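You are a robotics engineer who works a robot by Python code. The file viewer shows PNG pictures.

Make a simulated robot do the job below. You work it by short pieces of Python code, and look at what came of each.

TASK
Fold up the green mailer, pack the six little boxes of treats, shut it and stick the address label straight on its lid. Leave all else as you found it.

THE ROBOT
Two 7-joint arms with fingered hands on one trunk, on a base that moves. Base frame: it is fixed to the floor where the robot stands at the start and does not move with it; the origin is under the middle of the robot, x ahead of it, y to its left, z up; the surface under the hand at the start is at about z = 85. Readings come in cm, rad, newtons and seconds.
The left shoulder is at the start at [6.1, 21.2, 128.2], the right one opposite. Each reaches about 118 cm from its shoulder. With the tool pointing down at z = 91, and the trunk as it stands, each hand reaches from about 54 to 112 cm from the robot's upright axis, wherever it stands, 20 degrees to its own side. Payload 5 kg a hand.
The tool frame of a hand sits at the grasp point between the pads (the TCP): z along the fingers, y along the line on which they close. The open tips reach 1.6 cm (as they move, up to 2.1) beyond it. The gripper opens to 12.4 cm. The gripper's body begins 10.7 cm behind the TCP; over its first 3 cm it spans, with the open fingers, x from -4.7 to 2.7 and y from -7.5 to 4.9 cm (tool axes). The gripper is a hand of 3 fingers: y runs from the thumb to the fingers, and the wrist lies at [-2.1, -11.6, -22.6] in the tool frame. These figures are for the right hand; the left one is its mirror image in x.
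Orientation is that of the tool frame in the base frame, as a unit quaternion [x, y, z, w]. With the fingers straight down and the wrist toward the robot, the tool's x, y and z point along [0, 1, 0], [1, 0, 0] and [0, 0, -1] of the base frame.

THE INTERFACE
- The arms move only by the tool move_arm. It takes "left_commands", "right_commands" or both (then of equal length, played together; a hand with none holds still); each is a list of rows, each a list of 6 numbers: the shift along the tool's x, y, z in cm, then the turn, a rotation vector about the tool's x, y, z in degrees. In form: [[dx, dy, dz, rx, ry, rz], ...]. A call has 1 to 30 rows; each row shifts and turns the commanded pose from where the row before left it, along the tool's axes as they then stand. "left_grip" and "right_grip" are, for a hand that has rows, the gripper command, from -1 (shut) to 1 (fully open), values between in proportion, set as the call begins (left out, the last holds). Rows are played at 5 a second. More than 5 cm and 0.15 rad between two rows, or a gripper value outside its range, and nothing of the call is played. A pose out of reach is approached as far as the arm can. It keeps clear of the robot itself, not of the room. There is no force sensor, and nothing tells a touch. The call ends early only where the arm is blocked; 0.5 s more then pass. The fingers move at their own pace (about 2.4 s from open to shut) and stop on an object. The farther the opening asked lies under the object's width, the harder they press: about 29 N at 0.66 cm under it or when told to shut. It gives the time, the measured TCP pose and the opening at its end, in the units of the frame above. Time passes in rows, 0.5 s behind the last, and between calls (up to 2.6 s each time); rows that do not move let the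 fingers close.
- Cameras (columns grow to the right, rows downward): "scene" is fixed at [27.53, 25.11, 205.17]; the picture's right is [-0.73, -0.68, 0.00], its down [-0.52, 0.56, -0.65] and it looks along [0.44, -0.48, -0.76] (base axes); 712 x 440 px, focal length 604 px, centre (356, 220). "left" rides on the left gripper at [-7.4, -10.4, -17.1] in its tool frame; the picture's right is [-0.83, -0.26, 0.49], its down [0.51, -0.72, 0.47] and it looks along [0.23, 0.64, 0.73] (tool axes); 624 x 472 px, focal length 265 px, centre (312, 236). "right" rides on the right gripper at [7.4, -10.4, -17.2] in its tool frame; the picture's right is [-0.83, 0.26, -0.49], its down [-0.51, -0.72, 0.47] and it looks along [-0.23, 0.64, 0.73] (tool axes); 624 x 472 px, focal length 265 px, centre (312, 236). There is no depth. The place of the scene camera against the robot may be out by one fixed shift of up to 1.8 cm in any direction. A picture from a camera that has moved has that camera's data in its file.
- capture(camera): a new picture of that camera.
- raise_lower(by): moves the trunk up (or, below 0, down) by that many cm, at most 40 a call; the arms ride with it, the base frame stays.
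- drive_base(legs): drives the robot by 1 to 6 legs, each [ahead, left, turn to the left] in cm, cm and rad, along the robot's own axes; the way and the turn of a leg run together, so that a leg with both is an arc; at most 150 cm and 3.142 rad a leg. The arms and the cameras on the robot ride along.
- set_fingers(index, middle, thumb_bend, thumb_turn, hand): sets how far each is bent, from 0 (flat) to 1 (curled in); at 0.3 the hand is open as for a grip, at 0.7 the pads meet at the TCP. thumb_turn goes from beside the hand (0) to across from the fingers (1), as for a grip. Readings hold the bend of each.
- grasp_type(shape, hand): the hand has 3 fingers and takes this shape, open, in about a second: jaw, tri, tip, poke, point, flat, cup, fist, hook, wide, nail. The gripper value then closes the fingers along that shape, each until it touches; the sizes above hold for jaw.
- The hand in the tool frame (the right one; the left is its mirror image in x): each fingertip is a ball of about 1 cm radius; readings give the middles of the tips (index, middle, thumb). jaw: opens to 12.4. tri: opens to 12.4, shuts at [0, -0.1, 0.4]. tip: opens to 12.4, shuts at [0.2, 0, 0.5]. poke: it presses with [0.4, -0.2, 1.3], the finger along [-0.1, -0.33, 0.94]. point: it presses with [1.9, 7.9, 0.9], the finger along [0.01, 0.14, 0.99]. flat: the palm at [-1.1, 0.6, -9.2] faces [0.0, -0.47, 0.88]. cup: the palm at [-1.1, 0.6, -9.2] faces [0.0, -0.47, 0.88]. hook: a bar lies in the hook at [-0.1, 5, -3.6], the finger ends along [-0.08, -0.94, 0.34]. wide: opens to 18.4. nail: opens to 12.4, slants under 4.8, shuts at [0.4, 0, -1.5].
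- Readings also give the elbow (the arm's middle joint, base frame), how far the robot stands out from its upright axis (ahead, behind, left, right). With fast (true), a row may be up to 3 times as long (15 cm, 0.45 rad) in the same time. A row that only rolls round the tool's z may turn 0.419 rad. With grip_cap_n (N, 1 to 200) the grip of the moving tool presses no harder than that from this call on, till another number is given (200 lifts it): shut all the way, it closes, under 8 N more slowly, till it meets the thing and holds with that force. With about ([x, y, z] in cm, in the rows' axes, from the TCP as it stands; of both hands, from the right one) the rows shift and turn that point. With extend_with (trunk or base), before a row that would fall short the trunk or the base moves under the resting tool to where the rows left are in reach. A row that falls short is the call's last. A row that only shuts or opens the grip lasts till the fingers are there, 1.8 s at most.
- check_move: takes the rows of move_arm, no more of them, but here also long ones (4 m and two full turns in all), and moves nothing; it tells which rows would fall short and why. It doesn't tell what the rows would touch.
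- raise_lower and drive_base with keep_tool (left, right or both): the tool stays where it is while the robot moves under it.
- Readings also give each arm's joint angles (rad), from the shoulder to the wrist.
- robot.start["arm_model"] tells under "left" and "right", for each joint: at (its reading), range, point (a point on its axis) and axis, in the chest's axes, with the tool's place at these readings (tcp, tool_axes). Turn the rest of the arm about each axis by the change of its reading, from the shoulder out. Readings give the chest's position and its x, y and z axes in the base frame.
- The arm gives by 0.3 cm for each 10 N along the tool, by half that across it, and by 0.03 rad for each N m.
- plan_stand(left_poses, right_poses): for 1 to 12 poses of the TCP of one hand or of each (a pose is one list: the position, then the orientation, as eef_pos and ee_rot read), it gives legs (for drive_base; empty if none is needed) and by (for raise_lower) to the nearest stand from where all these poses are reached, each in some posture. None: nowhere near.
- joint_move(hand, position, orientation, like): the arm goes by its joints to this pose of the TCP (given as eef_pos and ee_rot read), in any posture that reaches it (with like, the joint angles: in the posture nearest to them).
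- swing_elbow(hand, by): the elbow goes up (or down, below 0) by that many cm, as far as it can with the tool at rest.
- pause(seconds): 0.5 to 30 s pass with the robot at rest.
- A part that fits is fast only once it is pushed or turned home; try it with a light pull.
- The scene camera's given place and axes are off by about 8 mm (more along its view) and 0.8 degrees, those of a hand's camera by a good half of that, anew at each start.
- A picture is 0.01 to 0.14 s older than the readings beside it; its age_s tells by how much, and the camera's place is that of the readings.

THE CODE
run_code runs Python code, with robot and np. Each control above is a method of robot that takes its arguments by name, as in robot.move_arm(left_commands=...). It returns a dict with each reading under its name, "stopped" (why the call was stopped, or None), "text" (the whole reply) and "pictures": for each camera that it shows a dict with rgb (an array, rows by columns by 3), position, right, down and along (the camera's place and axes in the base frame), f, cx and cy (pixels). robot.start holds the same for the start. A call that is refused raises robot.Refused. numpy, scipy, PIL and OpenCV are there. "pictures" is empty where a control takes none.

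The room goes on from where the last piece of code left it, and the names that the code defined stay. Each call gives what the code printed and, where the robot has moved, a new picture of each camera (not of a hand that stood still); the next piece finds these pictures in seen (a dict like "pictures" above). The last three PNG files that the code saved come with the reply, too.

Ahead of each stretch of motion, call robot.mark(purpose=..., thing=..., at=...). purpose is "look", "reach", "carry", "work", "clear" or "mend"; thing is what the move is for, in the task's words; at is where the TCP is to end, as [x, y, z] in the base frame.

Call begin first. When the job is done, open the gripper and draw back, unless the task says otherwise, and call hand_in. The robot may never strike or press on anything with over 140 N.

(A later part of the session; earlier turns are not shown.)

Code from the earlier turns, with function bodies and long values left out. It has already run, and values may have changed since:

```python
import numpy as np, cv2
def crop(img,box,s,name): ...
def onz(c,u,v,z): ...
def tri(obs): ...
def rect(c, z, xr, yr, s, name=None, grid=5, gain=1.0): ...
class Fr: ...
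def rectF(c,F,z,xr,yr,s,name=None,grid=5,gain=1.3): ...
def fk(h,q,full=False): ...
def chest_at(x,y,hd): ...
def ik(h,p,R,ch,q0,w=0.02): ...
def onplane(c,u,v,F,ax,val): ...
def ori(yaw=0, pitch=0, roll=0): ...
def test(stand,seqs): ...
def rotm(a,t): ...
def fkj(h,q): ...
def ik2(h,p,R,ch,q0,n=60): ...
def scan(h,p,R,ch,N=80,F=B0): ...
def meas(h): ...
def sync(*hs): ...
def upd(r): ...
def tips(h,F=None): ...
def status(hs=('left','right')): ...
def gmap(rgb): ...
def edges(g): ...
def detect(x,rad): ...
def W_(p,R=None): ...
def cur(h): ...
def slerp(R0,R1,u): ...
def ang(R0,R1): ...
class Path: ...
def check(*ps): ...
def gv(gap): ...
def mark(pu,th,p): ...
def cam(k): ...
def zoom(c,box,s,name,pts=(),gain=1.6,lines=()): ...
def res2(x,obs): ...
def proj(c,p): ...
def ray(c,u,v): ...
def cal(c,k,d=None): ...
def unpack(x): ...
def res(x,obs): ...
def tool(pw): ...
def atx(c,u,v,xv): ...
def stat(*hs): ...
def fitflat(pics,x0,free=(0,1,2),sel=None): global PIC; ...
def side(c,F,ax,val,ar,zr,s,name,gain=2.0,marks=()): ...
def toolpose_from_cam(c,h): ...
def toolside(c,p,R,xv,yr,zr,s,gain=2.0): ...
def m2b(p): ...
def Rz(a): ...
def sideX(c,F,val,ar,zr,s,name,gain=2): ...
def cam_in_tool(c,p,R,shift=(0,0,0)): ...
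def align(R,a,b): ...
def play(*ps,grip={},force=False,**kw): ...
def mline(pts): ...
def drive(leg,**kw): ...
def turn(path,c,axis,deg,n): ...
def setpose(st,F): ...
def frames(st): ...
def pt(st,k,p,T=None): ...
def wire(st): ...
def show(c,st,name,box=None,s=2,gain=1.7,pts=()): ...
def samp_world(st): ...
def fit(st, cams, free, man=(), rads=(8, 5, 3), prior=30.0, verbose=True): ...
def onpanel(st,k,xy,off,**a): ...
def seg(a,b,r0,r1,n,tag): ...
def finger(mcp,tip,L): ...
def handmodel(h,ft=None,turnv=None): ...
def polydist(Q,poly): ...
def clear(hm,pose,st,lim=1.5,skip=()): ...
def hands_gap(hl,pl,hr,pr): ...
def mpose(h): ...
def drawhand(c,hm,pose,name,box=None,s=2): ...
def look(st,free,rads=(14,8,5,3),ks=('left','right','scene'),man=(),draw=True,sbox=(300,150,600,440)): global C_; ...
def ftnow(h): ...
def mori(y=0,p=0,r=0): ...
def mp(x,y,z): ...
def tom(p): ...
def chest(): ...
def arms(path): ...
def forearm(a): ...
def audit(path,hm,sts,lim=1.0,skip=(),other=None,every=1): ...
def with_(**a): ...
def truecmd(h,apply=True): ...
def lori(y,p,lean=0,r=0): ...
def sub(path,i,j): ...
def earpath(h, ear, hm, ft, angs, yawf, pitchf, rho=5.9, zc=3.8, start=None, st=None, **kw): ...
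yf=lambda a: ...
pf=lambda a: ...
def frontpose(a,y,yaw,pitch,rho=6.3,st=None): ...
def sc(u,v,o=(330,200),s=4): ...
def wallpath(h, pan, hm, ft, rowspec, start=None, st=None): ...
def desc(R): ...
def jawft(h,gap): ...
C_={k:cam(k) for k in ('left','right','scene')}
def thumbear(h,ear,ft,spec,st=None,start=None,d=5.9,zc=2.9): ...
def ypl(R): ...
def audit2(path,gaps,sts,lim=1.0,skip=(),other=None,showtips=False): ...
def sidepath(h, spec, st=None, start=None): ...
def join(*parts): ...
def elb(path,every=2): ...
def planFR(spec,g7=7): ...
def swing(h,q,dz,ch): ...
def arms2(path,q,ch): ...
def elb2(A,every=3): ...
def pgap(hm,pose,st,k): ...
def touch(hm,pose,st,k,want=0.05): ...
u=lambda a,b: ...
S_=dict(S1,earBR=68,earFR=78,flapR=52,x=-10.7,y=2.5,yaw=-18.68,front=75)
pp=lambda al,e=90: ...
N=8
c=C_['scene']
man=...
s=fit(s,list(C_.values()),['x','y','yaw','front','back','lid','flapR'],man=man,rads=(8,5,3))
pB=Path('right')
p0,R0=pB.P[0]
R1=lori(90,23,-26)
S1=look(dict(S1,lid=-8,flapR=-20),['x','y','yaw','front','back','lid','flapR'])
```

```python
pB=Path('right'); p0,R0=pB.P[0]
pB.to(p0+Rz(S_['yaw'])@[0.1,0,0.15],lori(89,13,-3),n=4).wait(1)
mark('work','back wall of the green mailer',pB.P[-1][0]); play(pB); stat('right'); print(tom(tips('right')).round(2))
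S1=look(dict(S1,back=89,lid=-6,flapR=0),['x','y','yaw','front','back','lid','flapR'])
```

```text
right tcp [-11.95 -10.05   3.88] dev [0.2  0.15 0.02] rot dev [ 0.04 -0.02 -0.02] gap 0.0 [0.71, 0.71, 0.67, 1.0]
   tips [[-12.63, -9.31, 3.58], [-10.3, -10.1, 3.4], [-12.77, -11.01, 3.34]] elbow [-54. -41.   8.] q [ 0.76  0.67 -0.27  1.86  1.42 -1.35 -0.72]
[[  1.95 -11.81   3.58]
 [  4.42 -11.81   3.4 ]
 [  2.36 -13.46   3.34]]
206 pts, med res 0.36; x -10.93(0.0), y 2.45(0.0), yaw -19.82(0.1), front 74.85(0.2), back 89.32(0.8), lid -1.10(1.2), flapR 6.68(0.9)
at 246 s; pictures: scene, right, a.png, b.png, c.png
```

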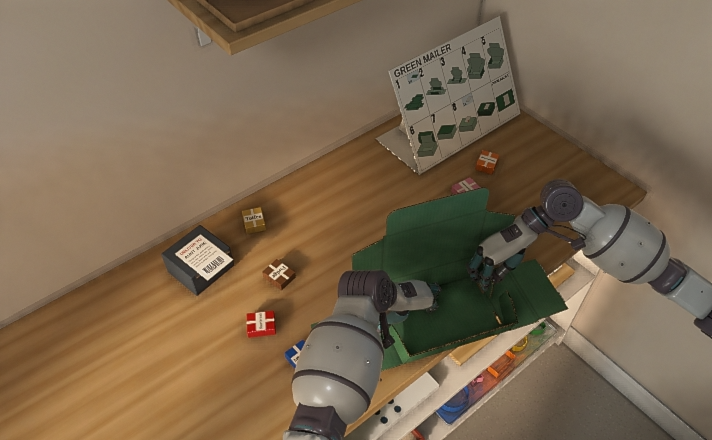

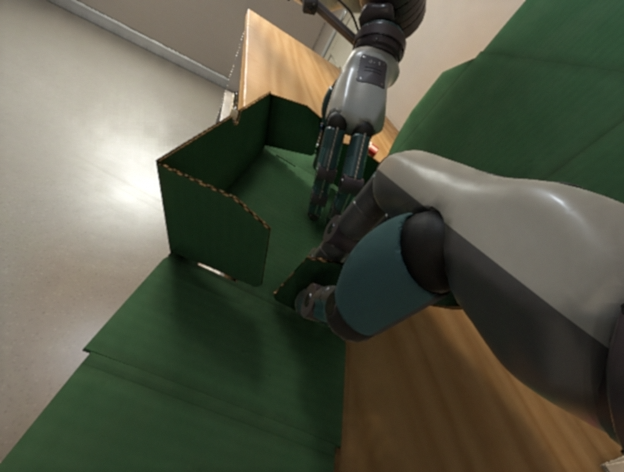

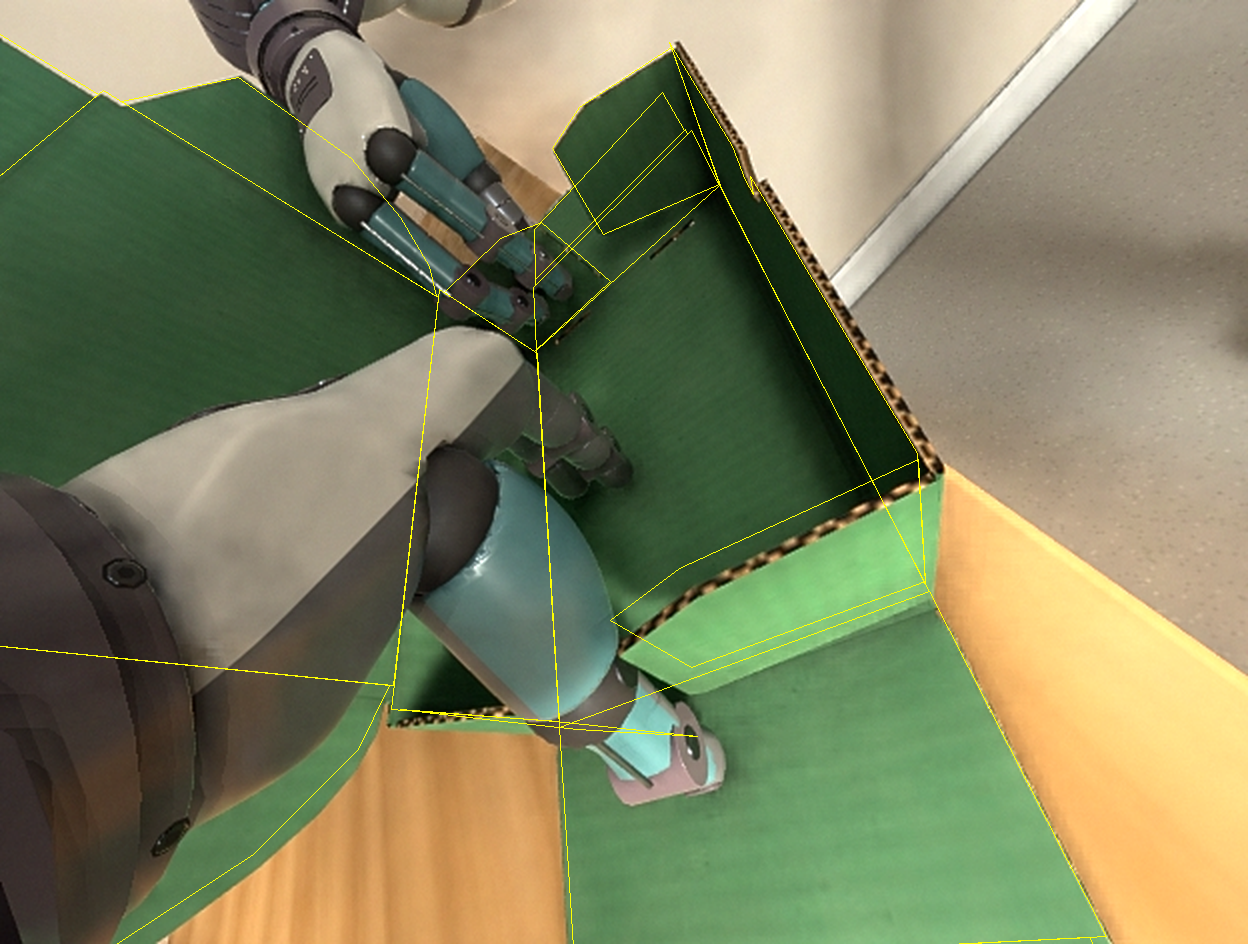

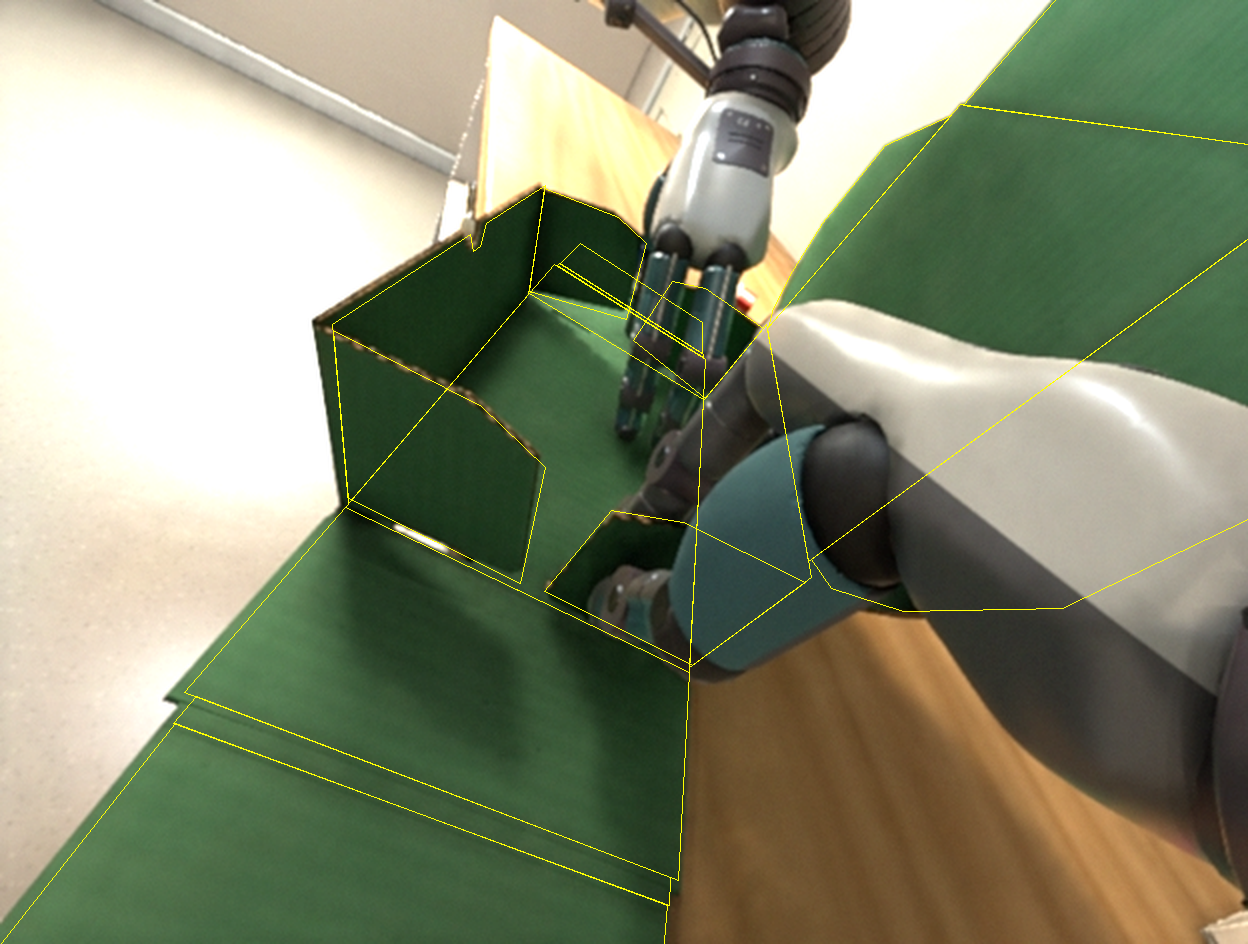

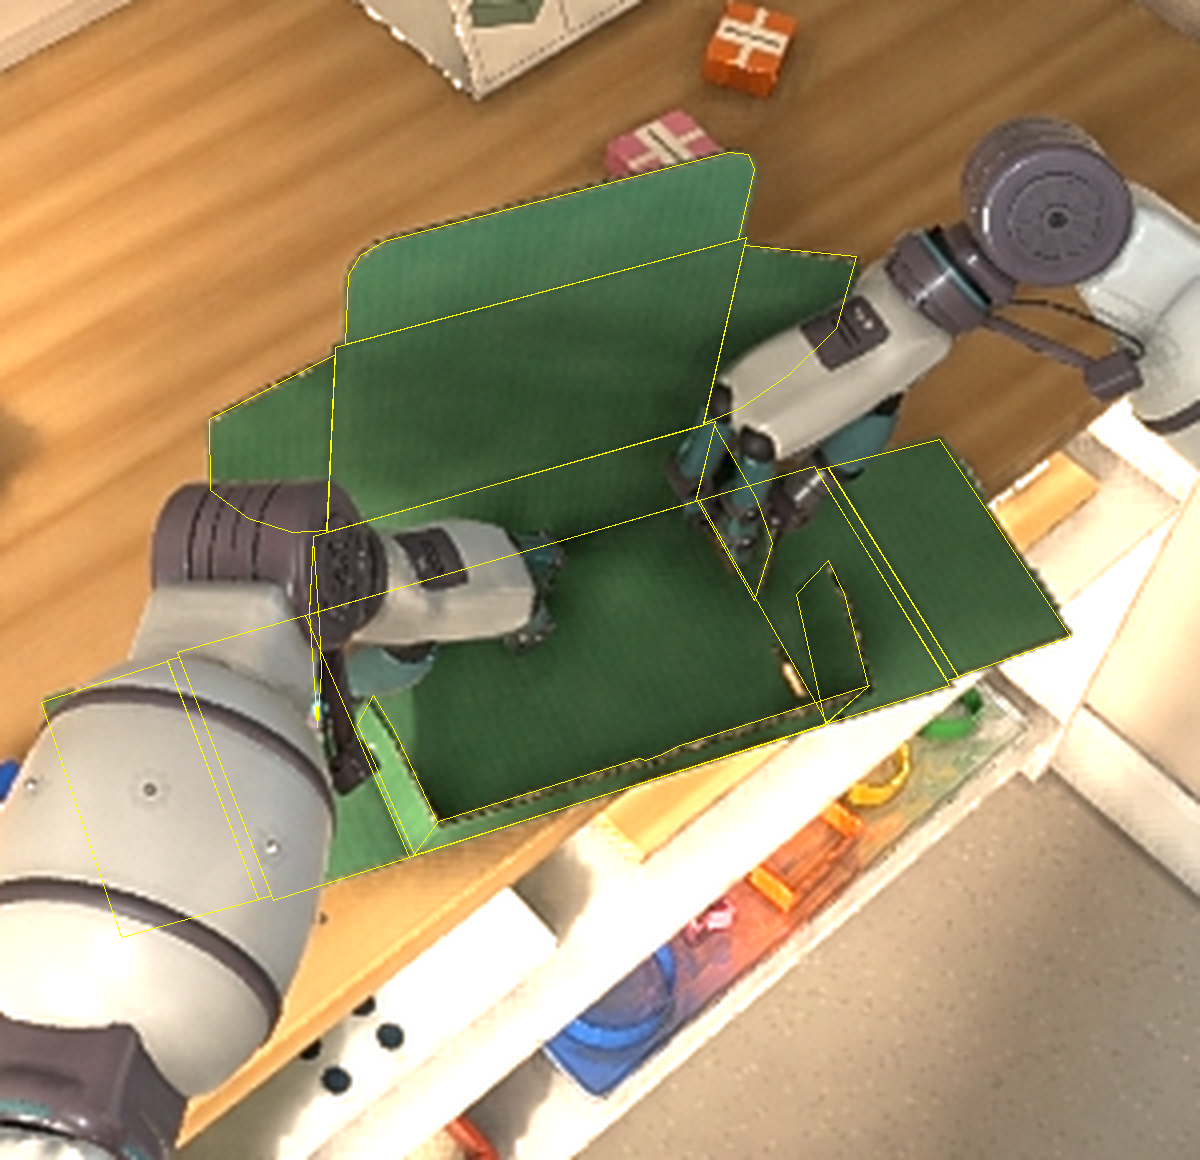

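```python
S_=dict(S1,earBR=90,earFR=80); truecmd('right'); Sr=dict(S_,back=84,earBR=68,lid=0,flapR=8)
def fmid(h,g): return jawft(h,g)[:2].mean(0)
pR=Path('right'); gaps=[0.3]; sts=[S_]
rows=[((3.1,-11.2,3.7),89,13,-3),((2.9,-10.8,4.6),88,13,-1),((2.3,-10.4,7.0),87,14,1),((1.4,-11.0,9.8),85,17,2),((0.3,-13.6,11.3),82,21,2),((-0.8,-17.2,11.6),78,26,1),((-1.8,-21.2,10.8),74,32,0),((-2.6,-25.2,8.8),70,38,0),((-3,-28.8,5.9),66,44,0),((-3,-31.3,2.6),63,50,0),((-3,-32.0,-0.6),61,54,0),((-3,-31.2,-2.6),60,57,0),((-3,-29.6,-2.9),60,58,0)]
for i,(q,yw,pi,ln) in enumerate(rows):
    g=min(12.4,0.3+1.0*(i+1)); gaps.append(g); pR.to(mp(*q),lori(yw,pi,ln),about=fmid('right',g),n=1); sts.append(Sr if i>2 else dict(S_,earBR=90-6*(i+1)))
hmL=handmodel('left'); pLm=Path('left',mpose('left'))
audit2(pR,gaps,sts,1.2,other=(hmL,pLm),showtips=True)
spec=[(0,0,28.3,2.4,-3,60,58,12.4),(5,0,28.0,1.8,-3,60,58,12.4),(13,0,27.7,1.4,-3,61,57,12.4),(24,0,27.4,1.2,-3,63,56,12.4),(36,0,27.3,1.2,-2.8,66,54,11.4),(48,0,27.2,1.2,-2.5,69,53,10.3),(60,0,27.2,1.2,-2.2,72,51,9.3),(72,0,27.2,1.2,-2,76,49,8.2),(82,0,27.2,1.2,-1.8,80,47,7.2),(90,0,27.2,1.2,-1.6,84,45,7)]
ps,gs,ss=sidepath('right',spec,Sr,start=pR.P[-1])
for i in range(1,len(ps.P)):
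    hm=handmodel('right',jawft('right',gs[i]),1.0); pose,sh,tg=touch(hm,ps.P[i],ss[i],'innerR'); print(spec[i-1][0],sh and round(sh,2),tg)
    if pose is not None and sh is not None: ps.P[i]=pose
full=join((pR,gaps,sts),(ps,gs,ss)); A=arms(full[0]); elb2(A)
print([tom(jawft('right',g)@R.T+p).round(1).tolist() for (p,R),g in zip(ps.P,gs)])
```

```text
right cmd offset [-0.08  0.09 -0.02] spread [0.05 0.06 0.04]
0  el [-54. -41.   8.] m0.65     flapR/palm -0.4 earBR/thumbT -0.2 earBR/indexT 0.4 earBR/middleT 0.4 lid/palm 0.6 earBR/index3 0.8 earBR/middle3 1.0 earBR/thumb3 1.1 [[2.2, -11.0, 3.7], [4.6, -11.0, 3.5], [3.0, -13.4, 3.2]]
1  el [-55. -42.   8.] m0.63     flapR/palm -0.0 earBR/thumbT 0.3 earBR/middleT 0.6 earBR/indexT 0.9 earBR/middle3 1.2 lid/palm 1.2 [[1.9, -11.2, 3.8], [4.3, -11.2, 3.6], [2.6, -14.5, 3.1]]
2  el [-55. -42.   8.] m0.59     earBR/thumbT 0.2 flapR/palm 0.8 earBR/thumb3 1.1 [[1.7, -10.8, 4.6], [4.1, -10.8, 4.6], [2.3, -15.1, 3.7]]
3  el [-56. -43.   9.] m0.53     earBR/thumbT -0.2 earBR/thumb3 0.8 [[1.1, -10.4, 7.0], [3.5, -10.4, 7.0], [1.7, -15.6, 5.8]]
4  el [-58. -44.   9.] m0.46     earBR/thumbT 1.2 [[0.2, -10.9, 9.8], [2.6, -11.1, 9.8], [0.5, -17.0, 8.0]]
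5  el [-62. -45.   9.] m0.40      [[-0.9, -13.5, 11.3], [1.5, -13.7, 11.3], [-1.0, -20.4, 8.8]]
6  el [-69. -45.   8.] m0.36      [[-2.0, -17.0, 11.6], [0.4, -17.4, 11.6], [-2.7, -24.5, 8.0]]
7  el [-75. -44.   7.] m0.36      [[-3.0, -20.9, 10.8], [-0.6, -21.5, 10.8], [-4.4, -28.7, 6.0]]
8  el [-81. -40.   5.] m0.39      [[-3.8, -24.8, 8.8], [-1.4, -25.6, 8.8], [-5.8, -32.8, 2.6]]
9 BIG el [-84. -35.   4.] m0.47      [[-4.2, -28.3, 5.9], [-1.8, -29.3, 5.9], [-6.7, -36.1, -1.8]]
10  el [-86. -31.   2.] m0.59      [[-4.1, -30.8, 2.6], [-1.9, -31.8, 2.6], [-7.0, -38.2, -6.7]]
11  el [-85. -28.   0.] m0.69      [[-4.1, -31.5, -0.6], [-1.9, -32.5, -0.6], [-7.2, -38.7, -11.2]]
12  el [-85. -26.  -1.] m0.64      [[-4.1, -30.6, -2.6], [-1.9, -31.8, -2.6], [-7.3, -37.8, -14.4]]
13  el [-84. -25.  -1.] m0.62      [[-4.1, -29.0, -2.9], [-1.9, -30.2, -2.9], [-7.2, -36.1, -14.9]]
0 -0.15 index2
5 0.36 index2
13 0.57 index2
24 0.45 index2
36 0.36 index2
48 0.21 index2
60 0.0 index2
72 -0.09 indexT
82 -0.09 indexT
90 -0.09 indexT
0:(-54,-41,8) 3:(-56,-43,9) 6:(-69,-45,8) 9:(-84,-35,4) 12:(-85,-26,-1) 15:(-84,-24,-1) 18:(-83,-30,1) 21:(-76,-38,3)
   min elbow Y -45.4 min margin 0.36 err 0.0009
[[[-4.1, -29.0, -2.9], [-1.9, -30.2, -2.9], [-7.2, -36.1, -14.9]], [[-4.1, -27.7, -2.2], [-1.9, -28.9, -2.2], [-7.2, -34.8, -14.2]], [[-4.1, -27.6, -0.8], [-1.9, -28.7, -0.7], [-7.2, -34.6, -12.8]], [[-4.1, -27.2, 1.4], [-1.9, -28.3, 1.5], [-7.2, -34.5, -10.5]], [[-4.1, -26.4, 4.4], [-1.9, -27.4, 4.4], [-7.0, -34.0, -7.4]], [[-4.0, -25.1, 7.2], [-1.6, -26.0, 7.2], [-6.4, -32.7, -3.5]], [[-3.7, -23.3, 9.7], [-1.3, -24.1, 9.7], [-5.6, -30.5, 0.0]], [[-3.4, -20.9, 11.9], [-1.0, -21.6, 11.9], [-4.8, -28.0, 3.2]], [[-3.2, -18.2, 13.4], [-0.8, -18.8, 13.4], [-4.0, -25.0, 5.8]], [[-3.0, -15.9, 14.2], [-0.6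, -16.2, 14.2], [-3.3, -22.2, 7.6]], [[-2.8, -13.9, 14.5], [-0.4, -14.0, 14.5], [-2.7, -20.3, 8.3]]]
at 249 s; pictures: scene
```

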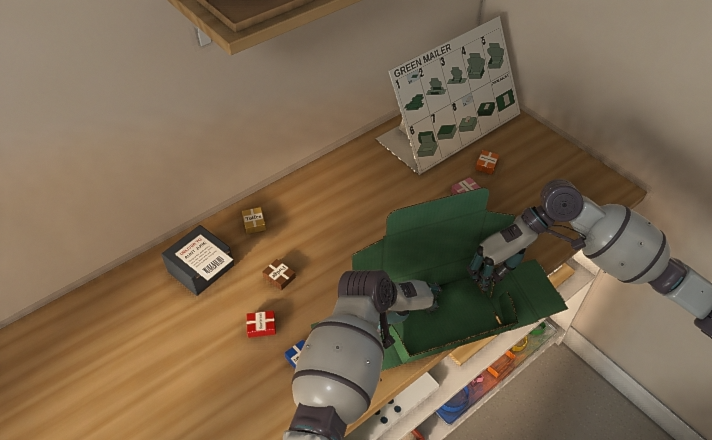

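```python
pR=Path('right'); gaps=[0.3]
rows=[((3.1,-11.2,3.7),89,13,-3),((2.9,-10.9,4.6),88,13,-1),((2.4,-10.6,7.0),87,14,1),((1.7,-11.1,9.8),85,17,2),((0.9,-13.6,11.3),82,21,2),((0.1,-17.2,11.6),78,26,1),((-0.6,-21.0,10.8),74,32,0),((-1.1,-24.8,9.0),70.5,37.5,0),((-1.4,-28.2,6.3),67,43,0),((-1.4,-30.9,3.3),64,48.5,0),((-1.4,-32.1,0.1),61.5,53,0),((-1.4,-31.6,-2.3),60,56.5,0),((-1.4,-29.7,-3.0),60,58,0)]
for i,(q,yw,pi,ln) in enumerate(rows):
    g=min(12.4,0.3+1.0*(i+1)); gaps.append(g); pR.to(mp(*q),lori(yw,pi,ln),about=fmid('right',g),n=1)
print([ (round(np.linalg.norm(r[:3]),1),round(np.linalg.norm(r[3:]),1)) for r in pR.rows()])
mark('reach','right side wall of the green mailer',pR.P[-1][0]); play(pR,grip={'right':1}); stat(); print(tom(tips('right')).round(2))
S1=look(dict(Sr),['x','y','yaw','front','back','lid','flapR','earBR','earFR'])
```

```text
[(np.float64(0.7), np.float64(1.1)), (np.float64(0.8), np.float64(2.2)), (np.float64(2.3), np.float64(2.5)), (np.float64(2.8), np.float64(3.8)), (np.float64(3.2), np.float64(5.0)), (np.float64(4.0), np.float64(6.3)), (np.float64(4.3), np.float64(7.1)), (np.float64(4.7), np.float64(6.5)), (np.float64(4.8), np.float64(6.5)), (np.float64(4.6), np.float64(6.3)), (np.float64(4.1), np.float64(5.1)), (np.float64(3.1), np.float64(3.8)), (np.float64(2.2), np.float64(1.5))]
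left tcp [-6.36  9.75  1.7 ] dev [ 0.13 -0.13  0.84] rot dev [-0.21 -0.29 -0.5 ] gap 10.93 [0.35, 0.3, 0.38, 0.97]
   tips [[-8.27, 3.7, 1.07], [-6.13, 2.46, 1.78], [-5.25, 16.55, 1.31]] elbow [-34.  57.  25.] q [ 1.49  0.66 -1.3   1.68  1.59 -0.98 -0.99]
right tcp [-25.47 -27.28  -8.97] dev [ 0.22  0.17 -0.13] rot dev [ 0.2  -0.18 -0.05] gap 11.58 [0.31, 0.3, 0.34, 0.98]
   tips [[-22.97, -23.93, -3.14], [-21.2, -25.83, -3.11], [-28.28, -29.65, -15.18]] elbow [-82. -25.  -2.] q [ 0.07  0.22  0.52  1.72  2.04 -1.17 -1.65]
[[ -2.38 -28.9   -3.14]
 [ -0.07 -30.09  -3.11]
 [ -5.44 -36.08 -15.18]]
249 pts, med res 0.46; x -10.95(0.0), y 2.47(0.0), yaw -19.81(0.1), front 74.47(0.2), back 74.85(0.7), lid 2.80(1.0), flapR 12.70(0.7), earBR 72.82(2.3), earFR 79.92(2.2)
at 255 s; pictures: scene, right, a.png, b.png, c.png
```

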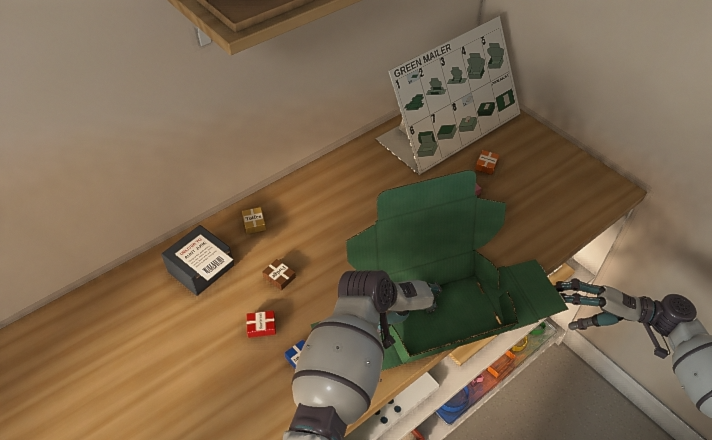

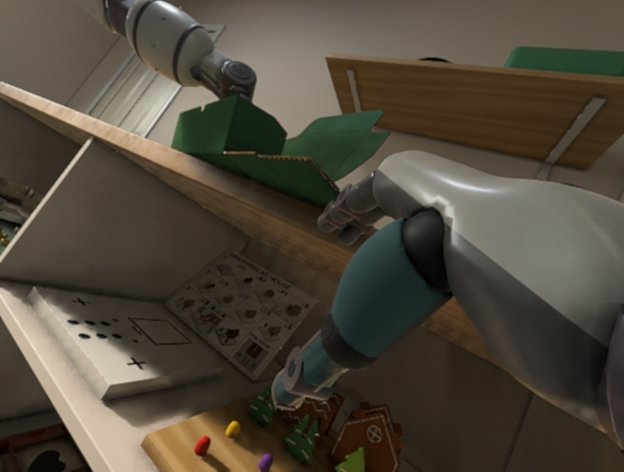

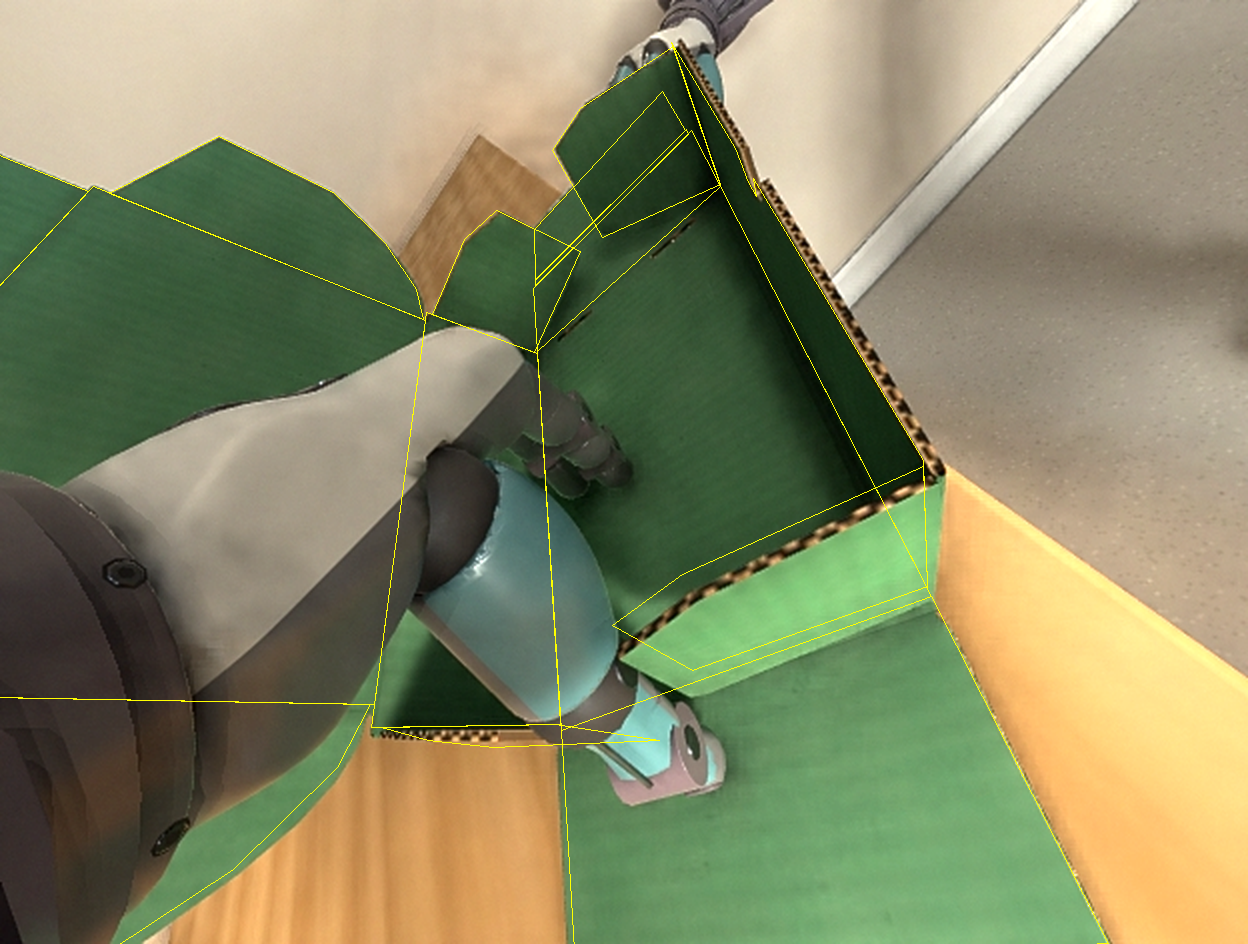

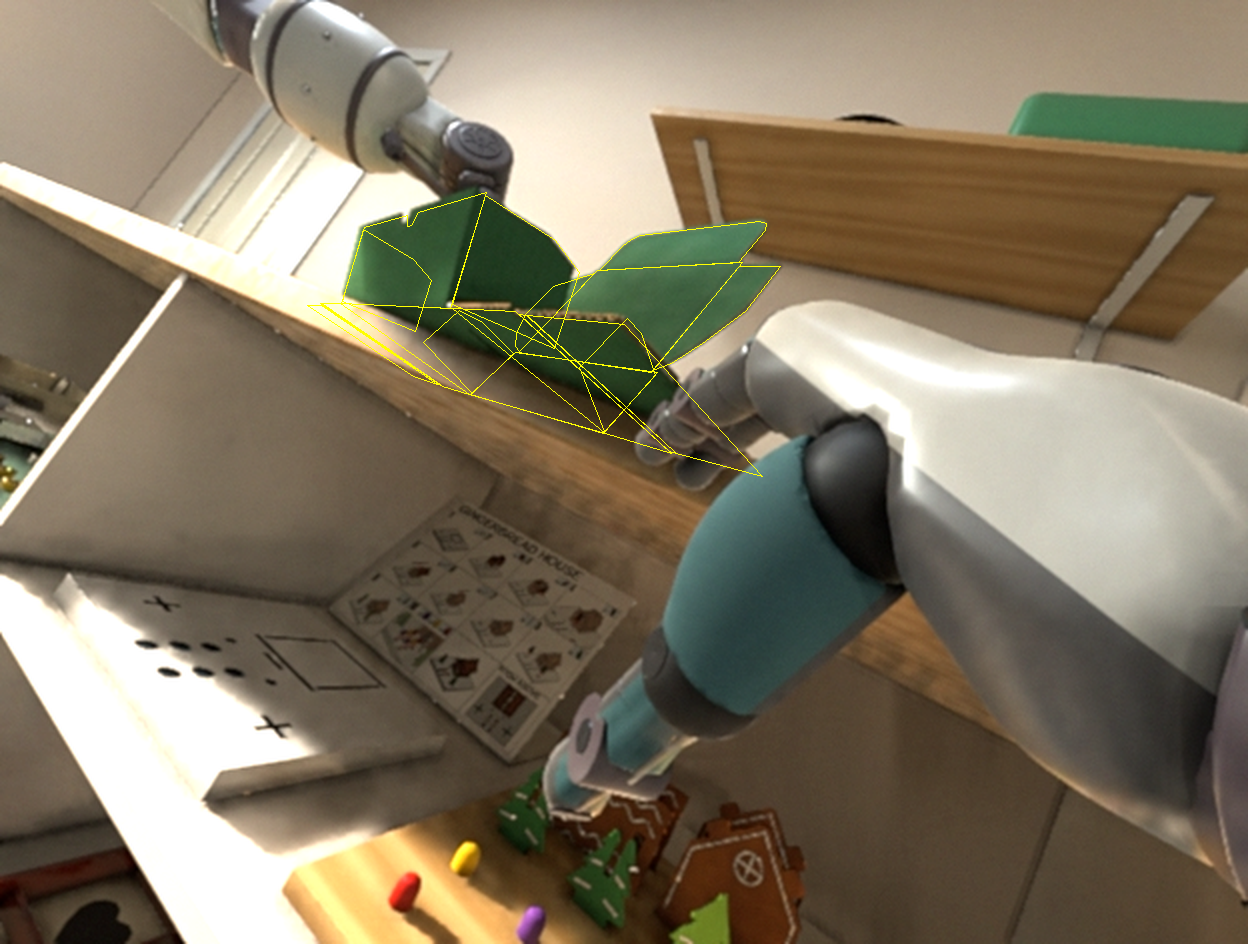

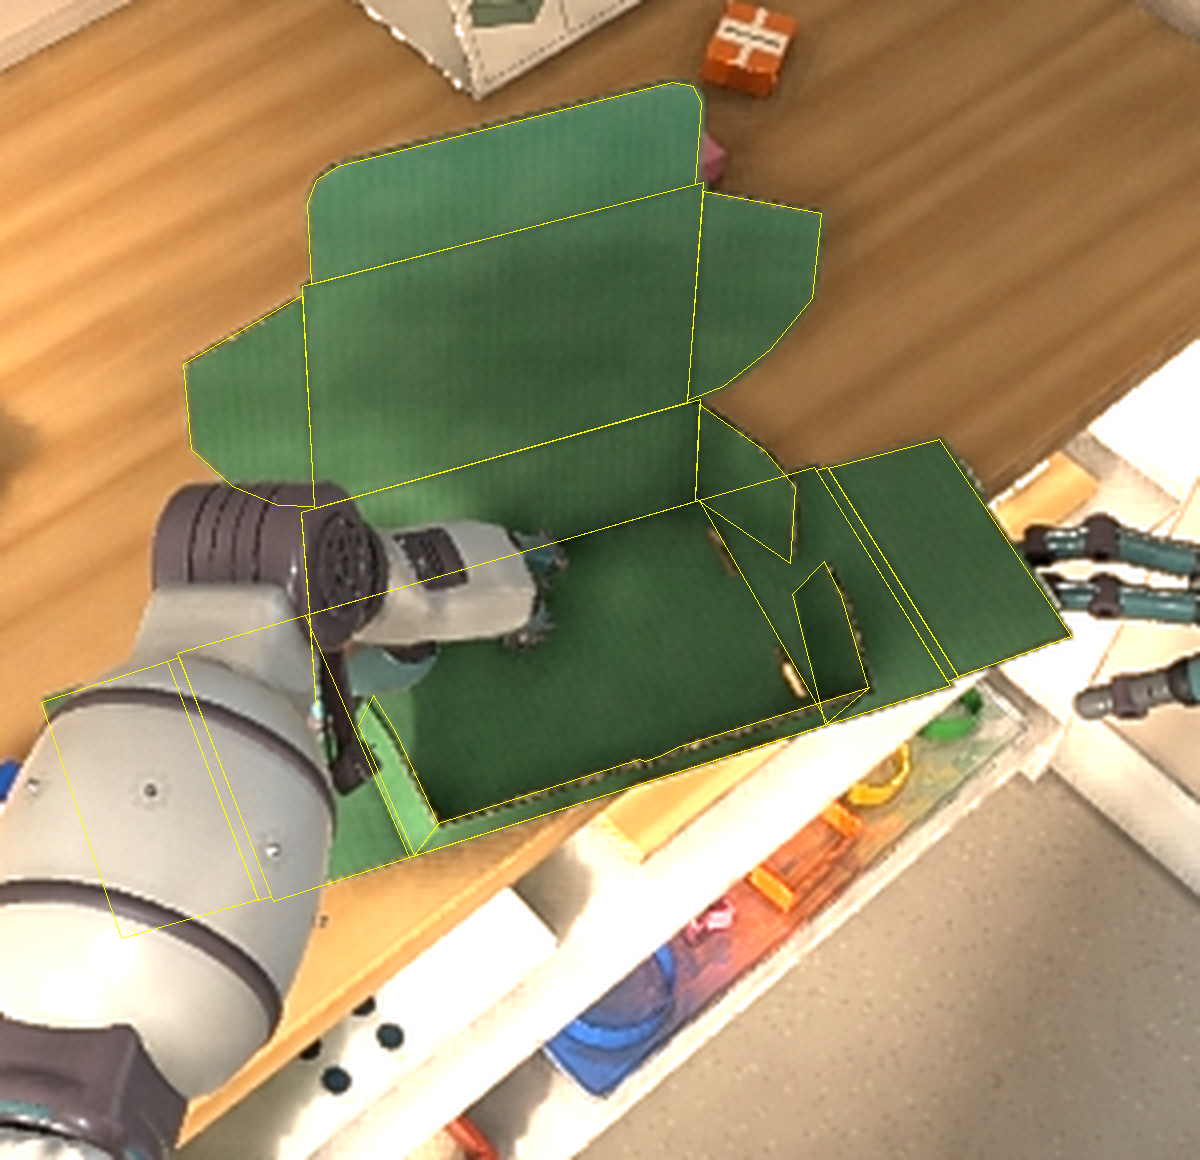

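```python
S_=dict(S1)
spec=[(0,0,28.3,2.4,-1.4,60,58,12.4),(5,0,28.0,1.8,-1.4,60,58,12.4),(13,0,27.7,1.4,-1.4,61,57,12.4),(24,0,27.4,1.2,-1.3,63,56,12.4),(36,0,27.3,1.2,-1.2,66,54,11.4),(48,0,27.2,1.2,-1.0,69,53,10.3),(60,0,27.2,1.2,-0.8,72,51,9.3),(72,0,27.2,1.2,-0.6,76,49,8.2),(82,0,27.2,1.2,-0.4,80,47,7.2),(90,2,27.2,1.2,-0.2,84,45,7)]
ps,gs,ss=sidepath('right',spec,S_)
for i in range(1,len(ps.P)):
    hm=handmodel('right',jawft('right',gs[i]),1.0); pose,sh,tg=touch(hm,ps.P[i],ss[i],'innerR')
    if sh is not None: ps.P[i]=pose
audit2(ps,gs,ss,1.0,other=(hmL,pLm))
mark('work','right side wall of the green mailer',ps.P[-1][0])
play(sub(ps,0,4)); play(sub(ps,4,10),grip={'right':gv(7)}); stat(); print(tom(tips('right')).round(2))
S1=look(dict(ss[-1],sideR=87),['x','y','yaw','front','back','lid','sideR','spineR'])
```

```text
0  el [-83. -25.  -2.] m0.63      
1  el [-83. -24.  -2.] m0.62     innerR/index2 0.0 innerR/index3 0.0 innerR/middle2 0.7 innerR/middle3 0.7 
2  el [-83. -25.  -2.] m0.62     innerR/index2 0.0 innerR/index3 0.0 innerR/middle2 0.6 innerR/middle3 0.6 
3  el [-83. -26.  -1.] m0.65     innerR/index2 0.0 innerR/index3 0.0 innerR/middle2 0.6 innerR/middle3 0.6 innerR/indexT 0.9 
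4  el [-83. -28.  -1.] m0.61     innerR/index2 0.0 innerR/index3 0.0 innerR/indexT 0.6 innerR/middle2 0.6 innerR/middle3 0.6 innerR/middleT 1.0 
5  el [-82. -31.   0.] m0.55     innerR/index2 0.0 innerR/index3 0.0 innerR/indexT 0.5 innerR/middle2 0.7 innerR/middle3 0.7 innerR/middleT 1.0 
6  el [-80. -33.   1.] m0.51     innerR/index2 0.0 innerR/index3 0.0 innerR/indexT 0.3 innerR/middle2 0.7 innerR/middle3 0.7 innerR/middleT 0.9 
7  el [-77. -35.   1.] m0.47     innerR/index2 0.0 innerR/index3 0.0 innerR/indexT 0.1 innerR/middle3 0.6 innerR/middle2 0.7 innerR/middleT 0.7 
8  el [-74. -37.   2.] m0.46     innerR/indexT 0.0 innerR/index3 0.1 innerR/index2 0.2 innerR/middle3 0.5 innerR/middleT 0.5 innerR/middle2 0.7 
9  el [-71. -39.   3.] m0.47     innerR/indexT 0.0 innerR/index3 0.2 innerR/index2 0.4 innerR/middleT 0.4 innerR/middle3 0.5 innerR/middle2 0.7 
10  el [-67. -40.   4.] m0.50     innerR/indexT 0.0 innerR/middleT 0.2 innerR/index3 0.3 innerR/middle3 0.5 innerR/index2 0.6 innerR/middle2 0.8 
left tcp [-6.34  9.71  1.7 ] dev [ 0.15 -0.17  0.84] rot dev [-0.11 -0.29 -0.37] gap 10.9 [0.35, 0.3, 0.38, 0.97]
   tips [[-8.24, 3.66, 1.06], [-6.1, 2.42, 1.77], [-5.25, 16.52, 1.33]] elbow [-34.  56.  25.] q [ 1.49  0.66 -1.3   1.68  1.59 -0.98 -0.99]
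right tcp [-17.47 -13.19  11.76] dev [0.16 0.17 0.01] rot dev [-0.13 -0.06 -0.15] gap 7.03 [0.47, 0.47, 0.48, 1.0]
   tips [[-16.59, -9.62, 14.69], [-14.56, -10.64, 14.59], [-18.78, -15.84, 8.34]] elbow [-67. -40.   3.] q [ 0.39  0.59  0.15  2.02  1.81 -1.11 -1.  ]
[[ -1.2  -13.29  14.69]
 [  1.05 -13.55  14.59]
 [ -1.16 -19.88   8.34]]
229 pts, med res 0.51; x -11.02(0.0), y 2.22(0.0), yaw -19.93(0.1), front 74.72(0.2), back 68.74(1.0), lid 2.91(1.5), sideR 86.40(0.9), spineR 13.66(1.6)
at 262 s; pictures: scene, right, a.png, b.png, c.png
```

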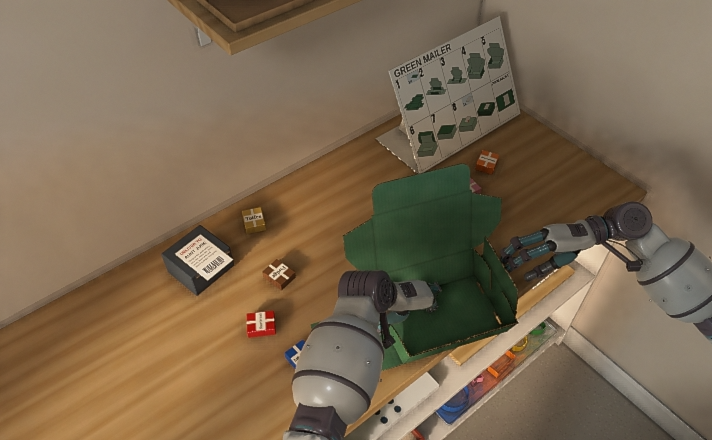

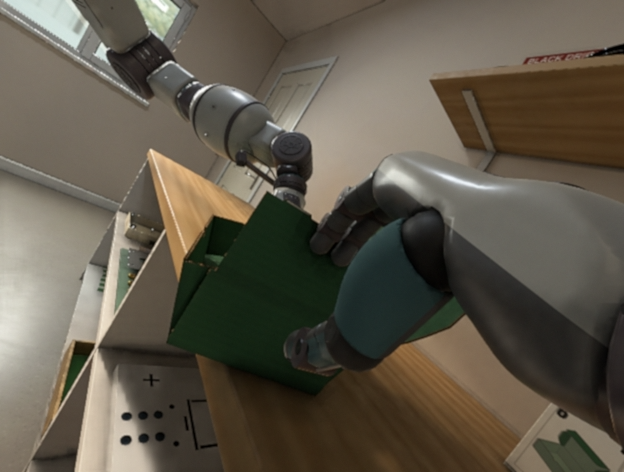

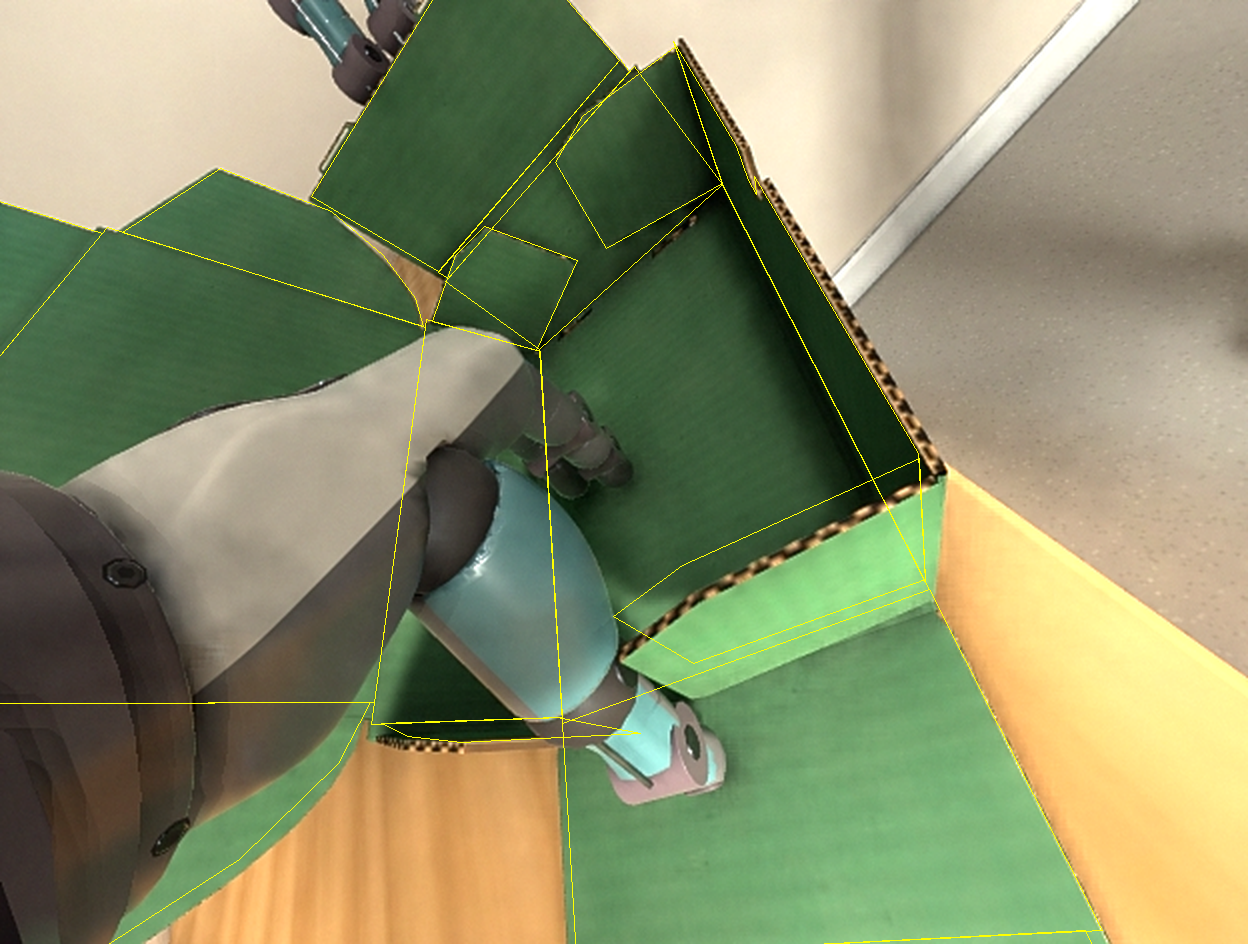

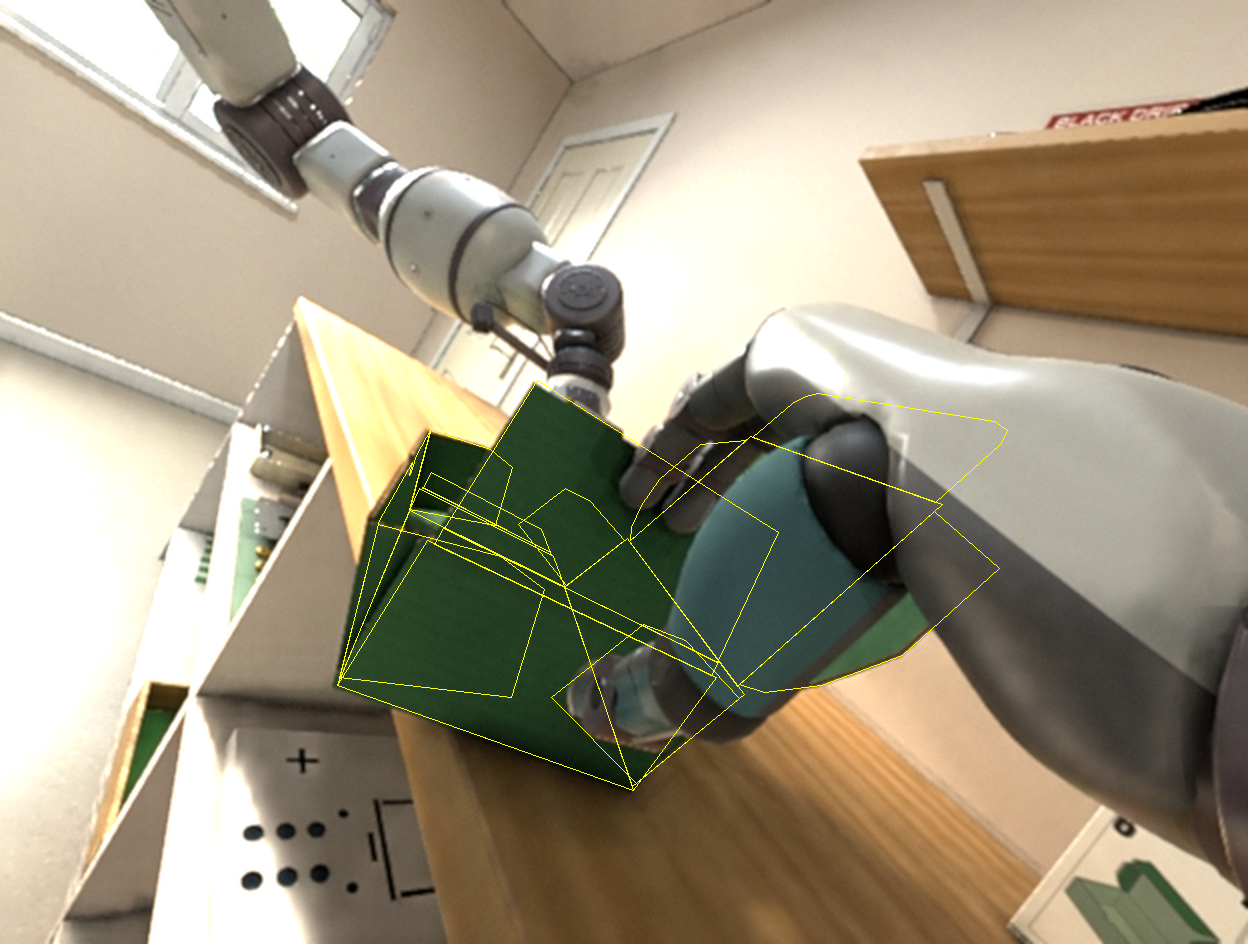

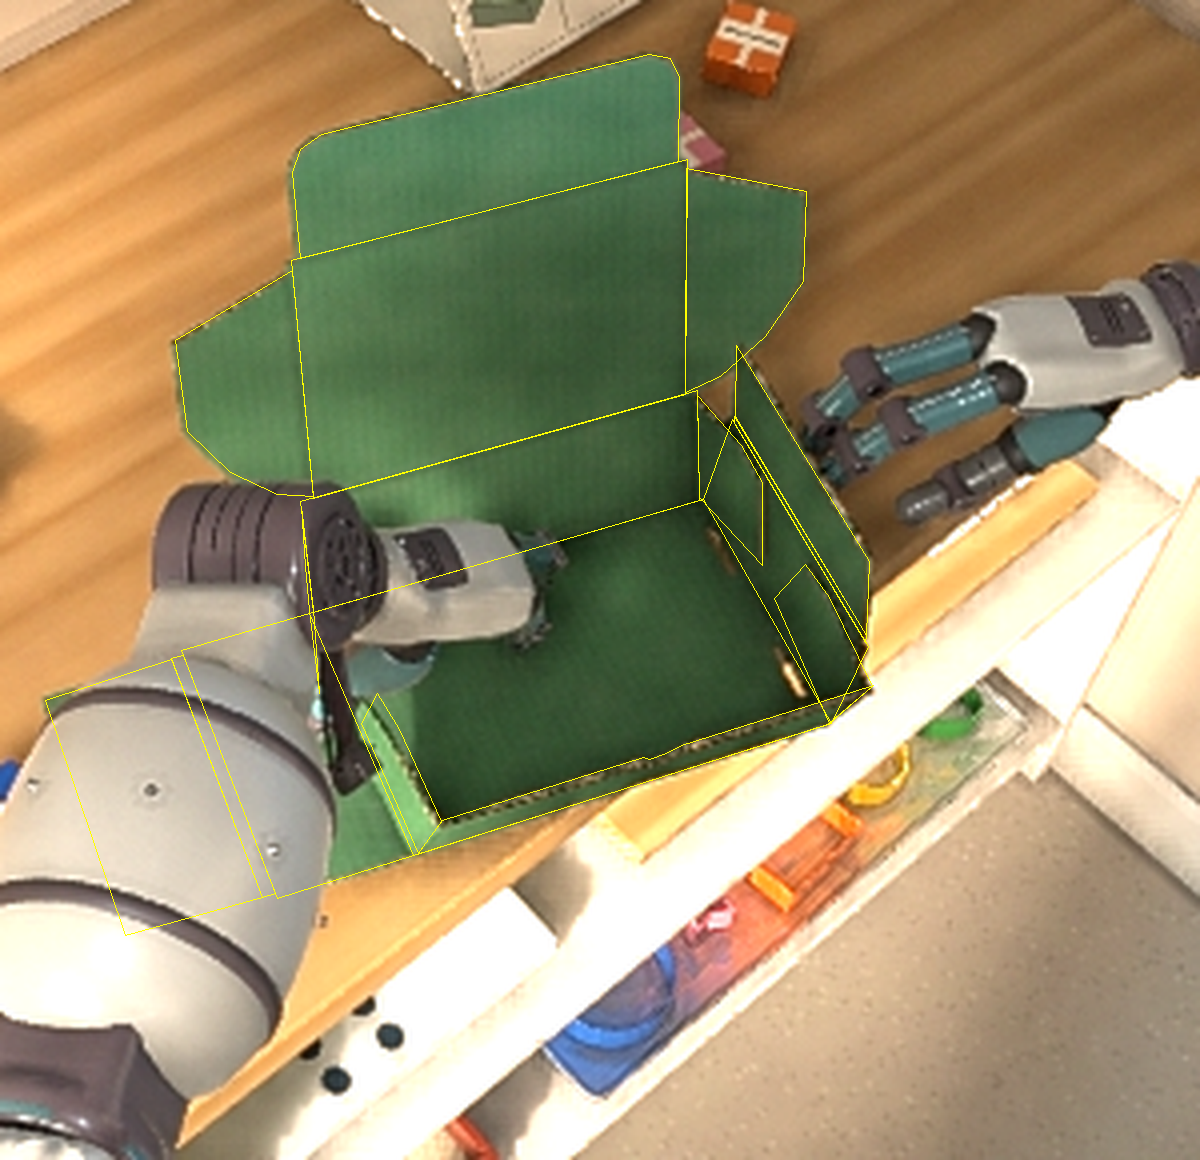

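```python
S_=dict(S1,y=2.35,x=-10.98,yaw=-19.88); Sb=dict(S_,sideR=0,spineR=0,innerR=0)
spec=[(91,20,27.2,1.2,0,87,44,7),(91,38,27.2,1.2,0.2,89,42,7),(91,55,27.2,1.2,0.3,90,39,7),(91,70,27.2,1.2,0.4,90,36,7),(91,84,27.2,1.2,0.4,90,33,7),(91,96,27.1,1.2,0.4,90,30.5,7)]
ps,gs,ss=sidepath('right',spec,Sb)
audit2(ps,gs,[dict(s,back=80) for s in ss],1.0,other=(hmL,pLm),showtips=True)
mark('work','right inner wall of the green mailer',ps.P[-1][0])
play(ps); stat(); print(tom(tips('right')).round(2))
S1=look(dict(ss[-1],back=75,front=78,sideR=90,spineR=50,innerR=40),['x','y','yaw','front','back','lid','sideR','spineR','innerR'])
```

```text
0  el [-67. -39.   4.] m0.50      [[-1.4, -13.5, 14.6], [1.0, -13.7, 14.6], [-1.3, -20.0, 8.3]]
1  el [-65. -39.   4.] m0.52     innerR/indexT 0.1 innerR/middleT 0.2 innerR/index3 0.7 innerR/middle3 0.7 [[-1.2, -11.5, 14.6], [1.2, -11.5, 14.6], [-0.7, -18.1, 8.4]]
2  el [-63. -39.   4.] m0.55     innerR/middleT 0.1 innerR/indexT 0.2 innerR/middle3 0.9 innerR/index3 1.0 [[-1.0, -9.6, 14.0], [1.4, -9.6, 14.0], [-0.3, -16.4, 8.1]]
3  el [-61. -40.   5.] m0.56     innerR/middleT 0.1 innerR/indexT 0.2 [[-0.9, -8.1, 12.9], [1.5, -8.1, 12.9], [-0.1, -15.2, 7.3]]
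4  el [-60. -40.   5.] m0.56     innerR/middleT 0.1 innerR/indexT 0.2 sideR/thumbT 0.6 [[-0.8, -7.1, 11.6], [1.6, -7.0, 11.6], [0.0, -14.4, 6.4]]
5  el [-60. -40.   5.] m0.56     innerR/indexT 0.1 innerR/middleT 0.1 sideR/thumbT 0.2 earBR/thumbT 0.8 earFR/thumbT 0.9 [[-0.8, -6.4, 10.2], [1.6, -6.3, 10.2], [0.0, -14.0, 5.4]]
6  el [-60. -40.   6.] m0.56     innerR/indexT 0.1 innerR/middleT 0.1 sideR/thumbT 0.2 earBR/thumbT 0.7 earFR/thumbT 0.7 [[-0.8, -6.2, 8.9], [1.6, -6.2, 8.9], [0.0, -14.0, 4.5]]
left tcp [-6.52  9.66  1.58] dev [-0.03 -0.22  0.72] rot dev [-0.34 -0.29 -0.4 ] gap 11.02 [0.35, 0.3, 0.38, 0.97]
   tips [[-8.31, 3.78, 0.97], [-6.28, 2.38, 1.68], [-5.43, 16.47, 1.18]] elbow [-34.  56.  25.] q [ 1.49  0.66 -1.3   1.68  1.6  -0.98 -0.99]
right tcp [-14.37  -7.56   8.12] dev [ 0.06 -0.23  1.06] rot dev [ 1.28 -1.24  0.04] gap 7.08 [0.47, 0.47, 0.48, 1.0]
   tips [[-13.69, -3.38, 10.06], [-11.62, -4.21, 10.24], [-15.6, -10.99, 5.44]] elbow [-60. -40.   5.] q [ 0.59  0.63 -0.11  1.96  1.61 -1.16 -0.89]
[[ -0.6   -6.31  10.06]
 [  1.63  -6.39  10.24]
 [  0.2  -14.12   5.44]]
256 pts, med res 0.55; x -11.10(0.0), y 2.14(0.0), yaw -19.76(0.1), front 74.96(0.2), back 70.54(0.7), lid 5.10(1.0), sideR 96.99(0.6), spineR 58.40(3.5), innerR 13.26(3.4)
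at 267 s; pictures: scene, right, a.png, b.png, c.png
```

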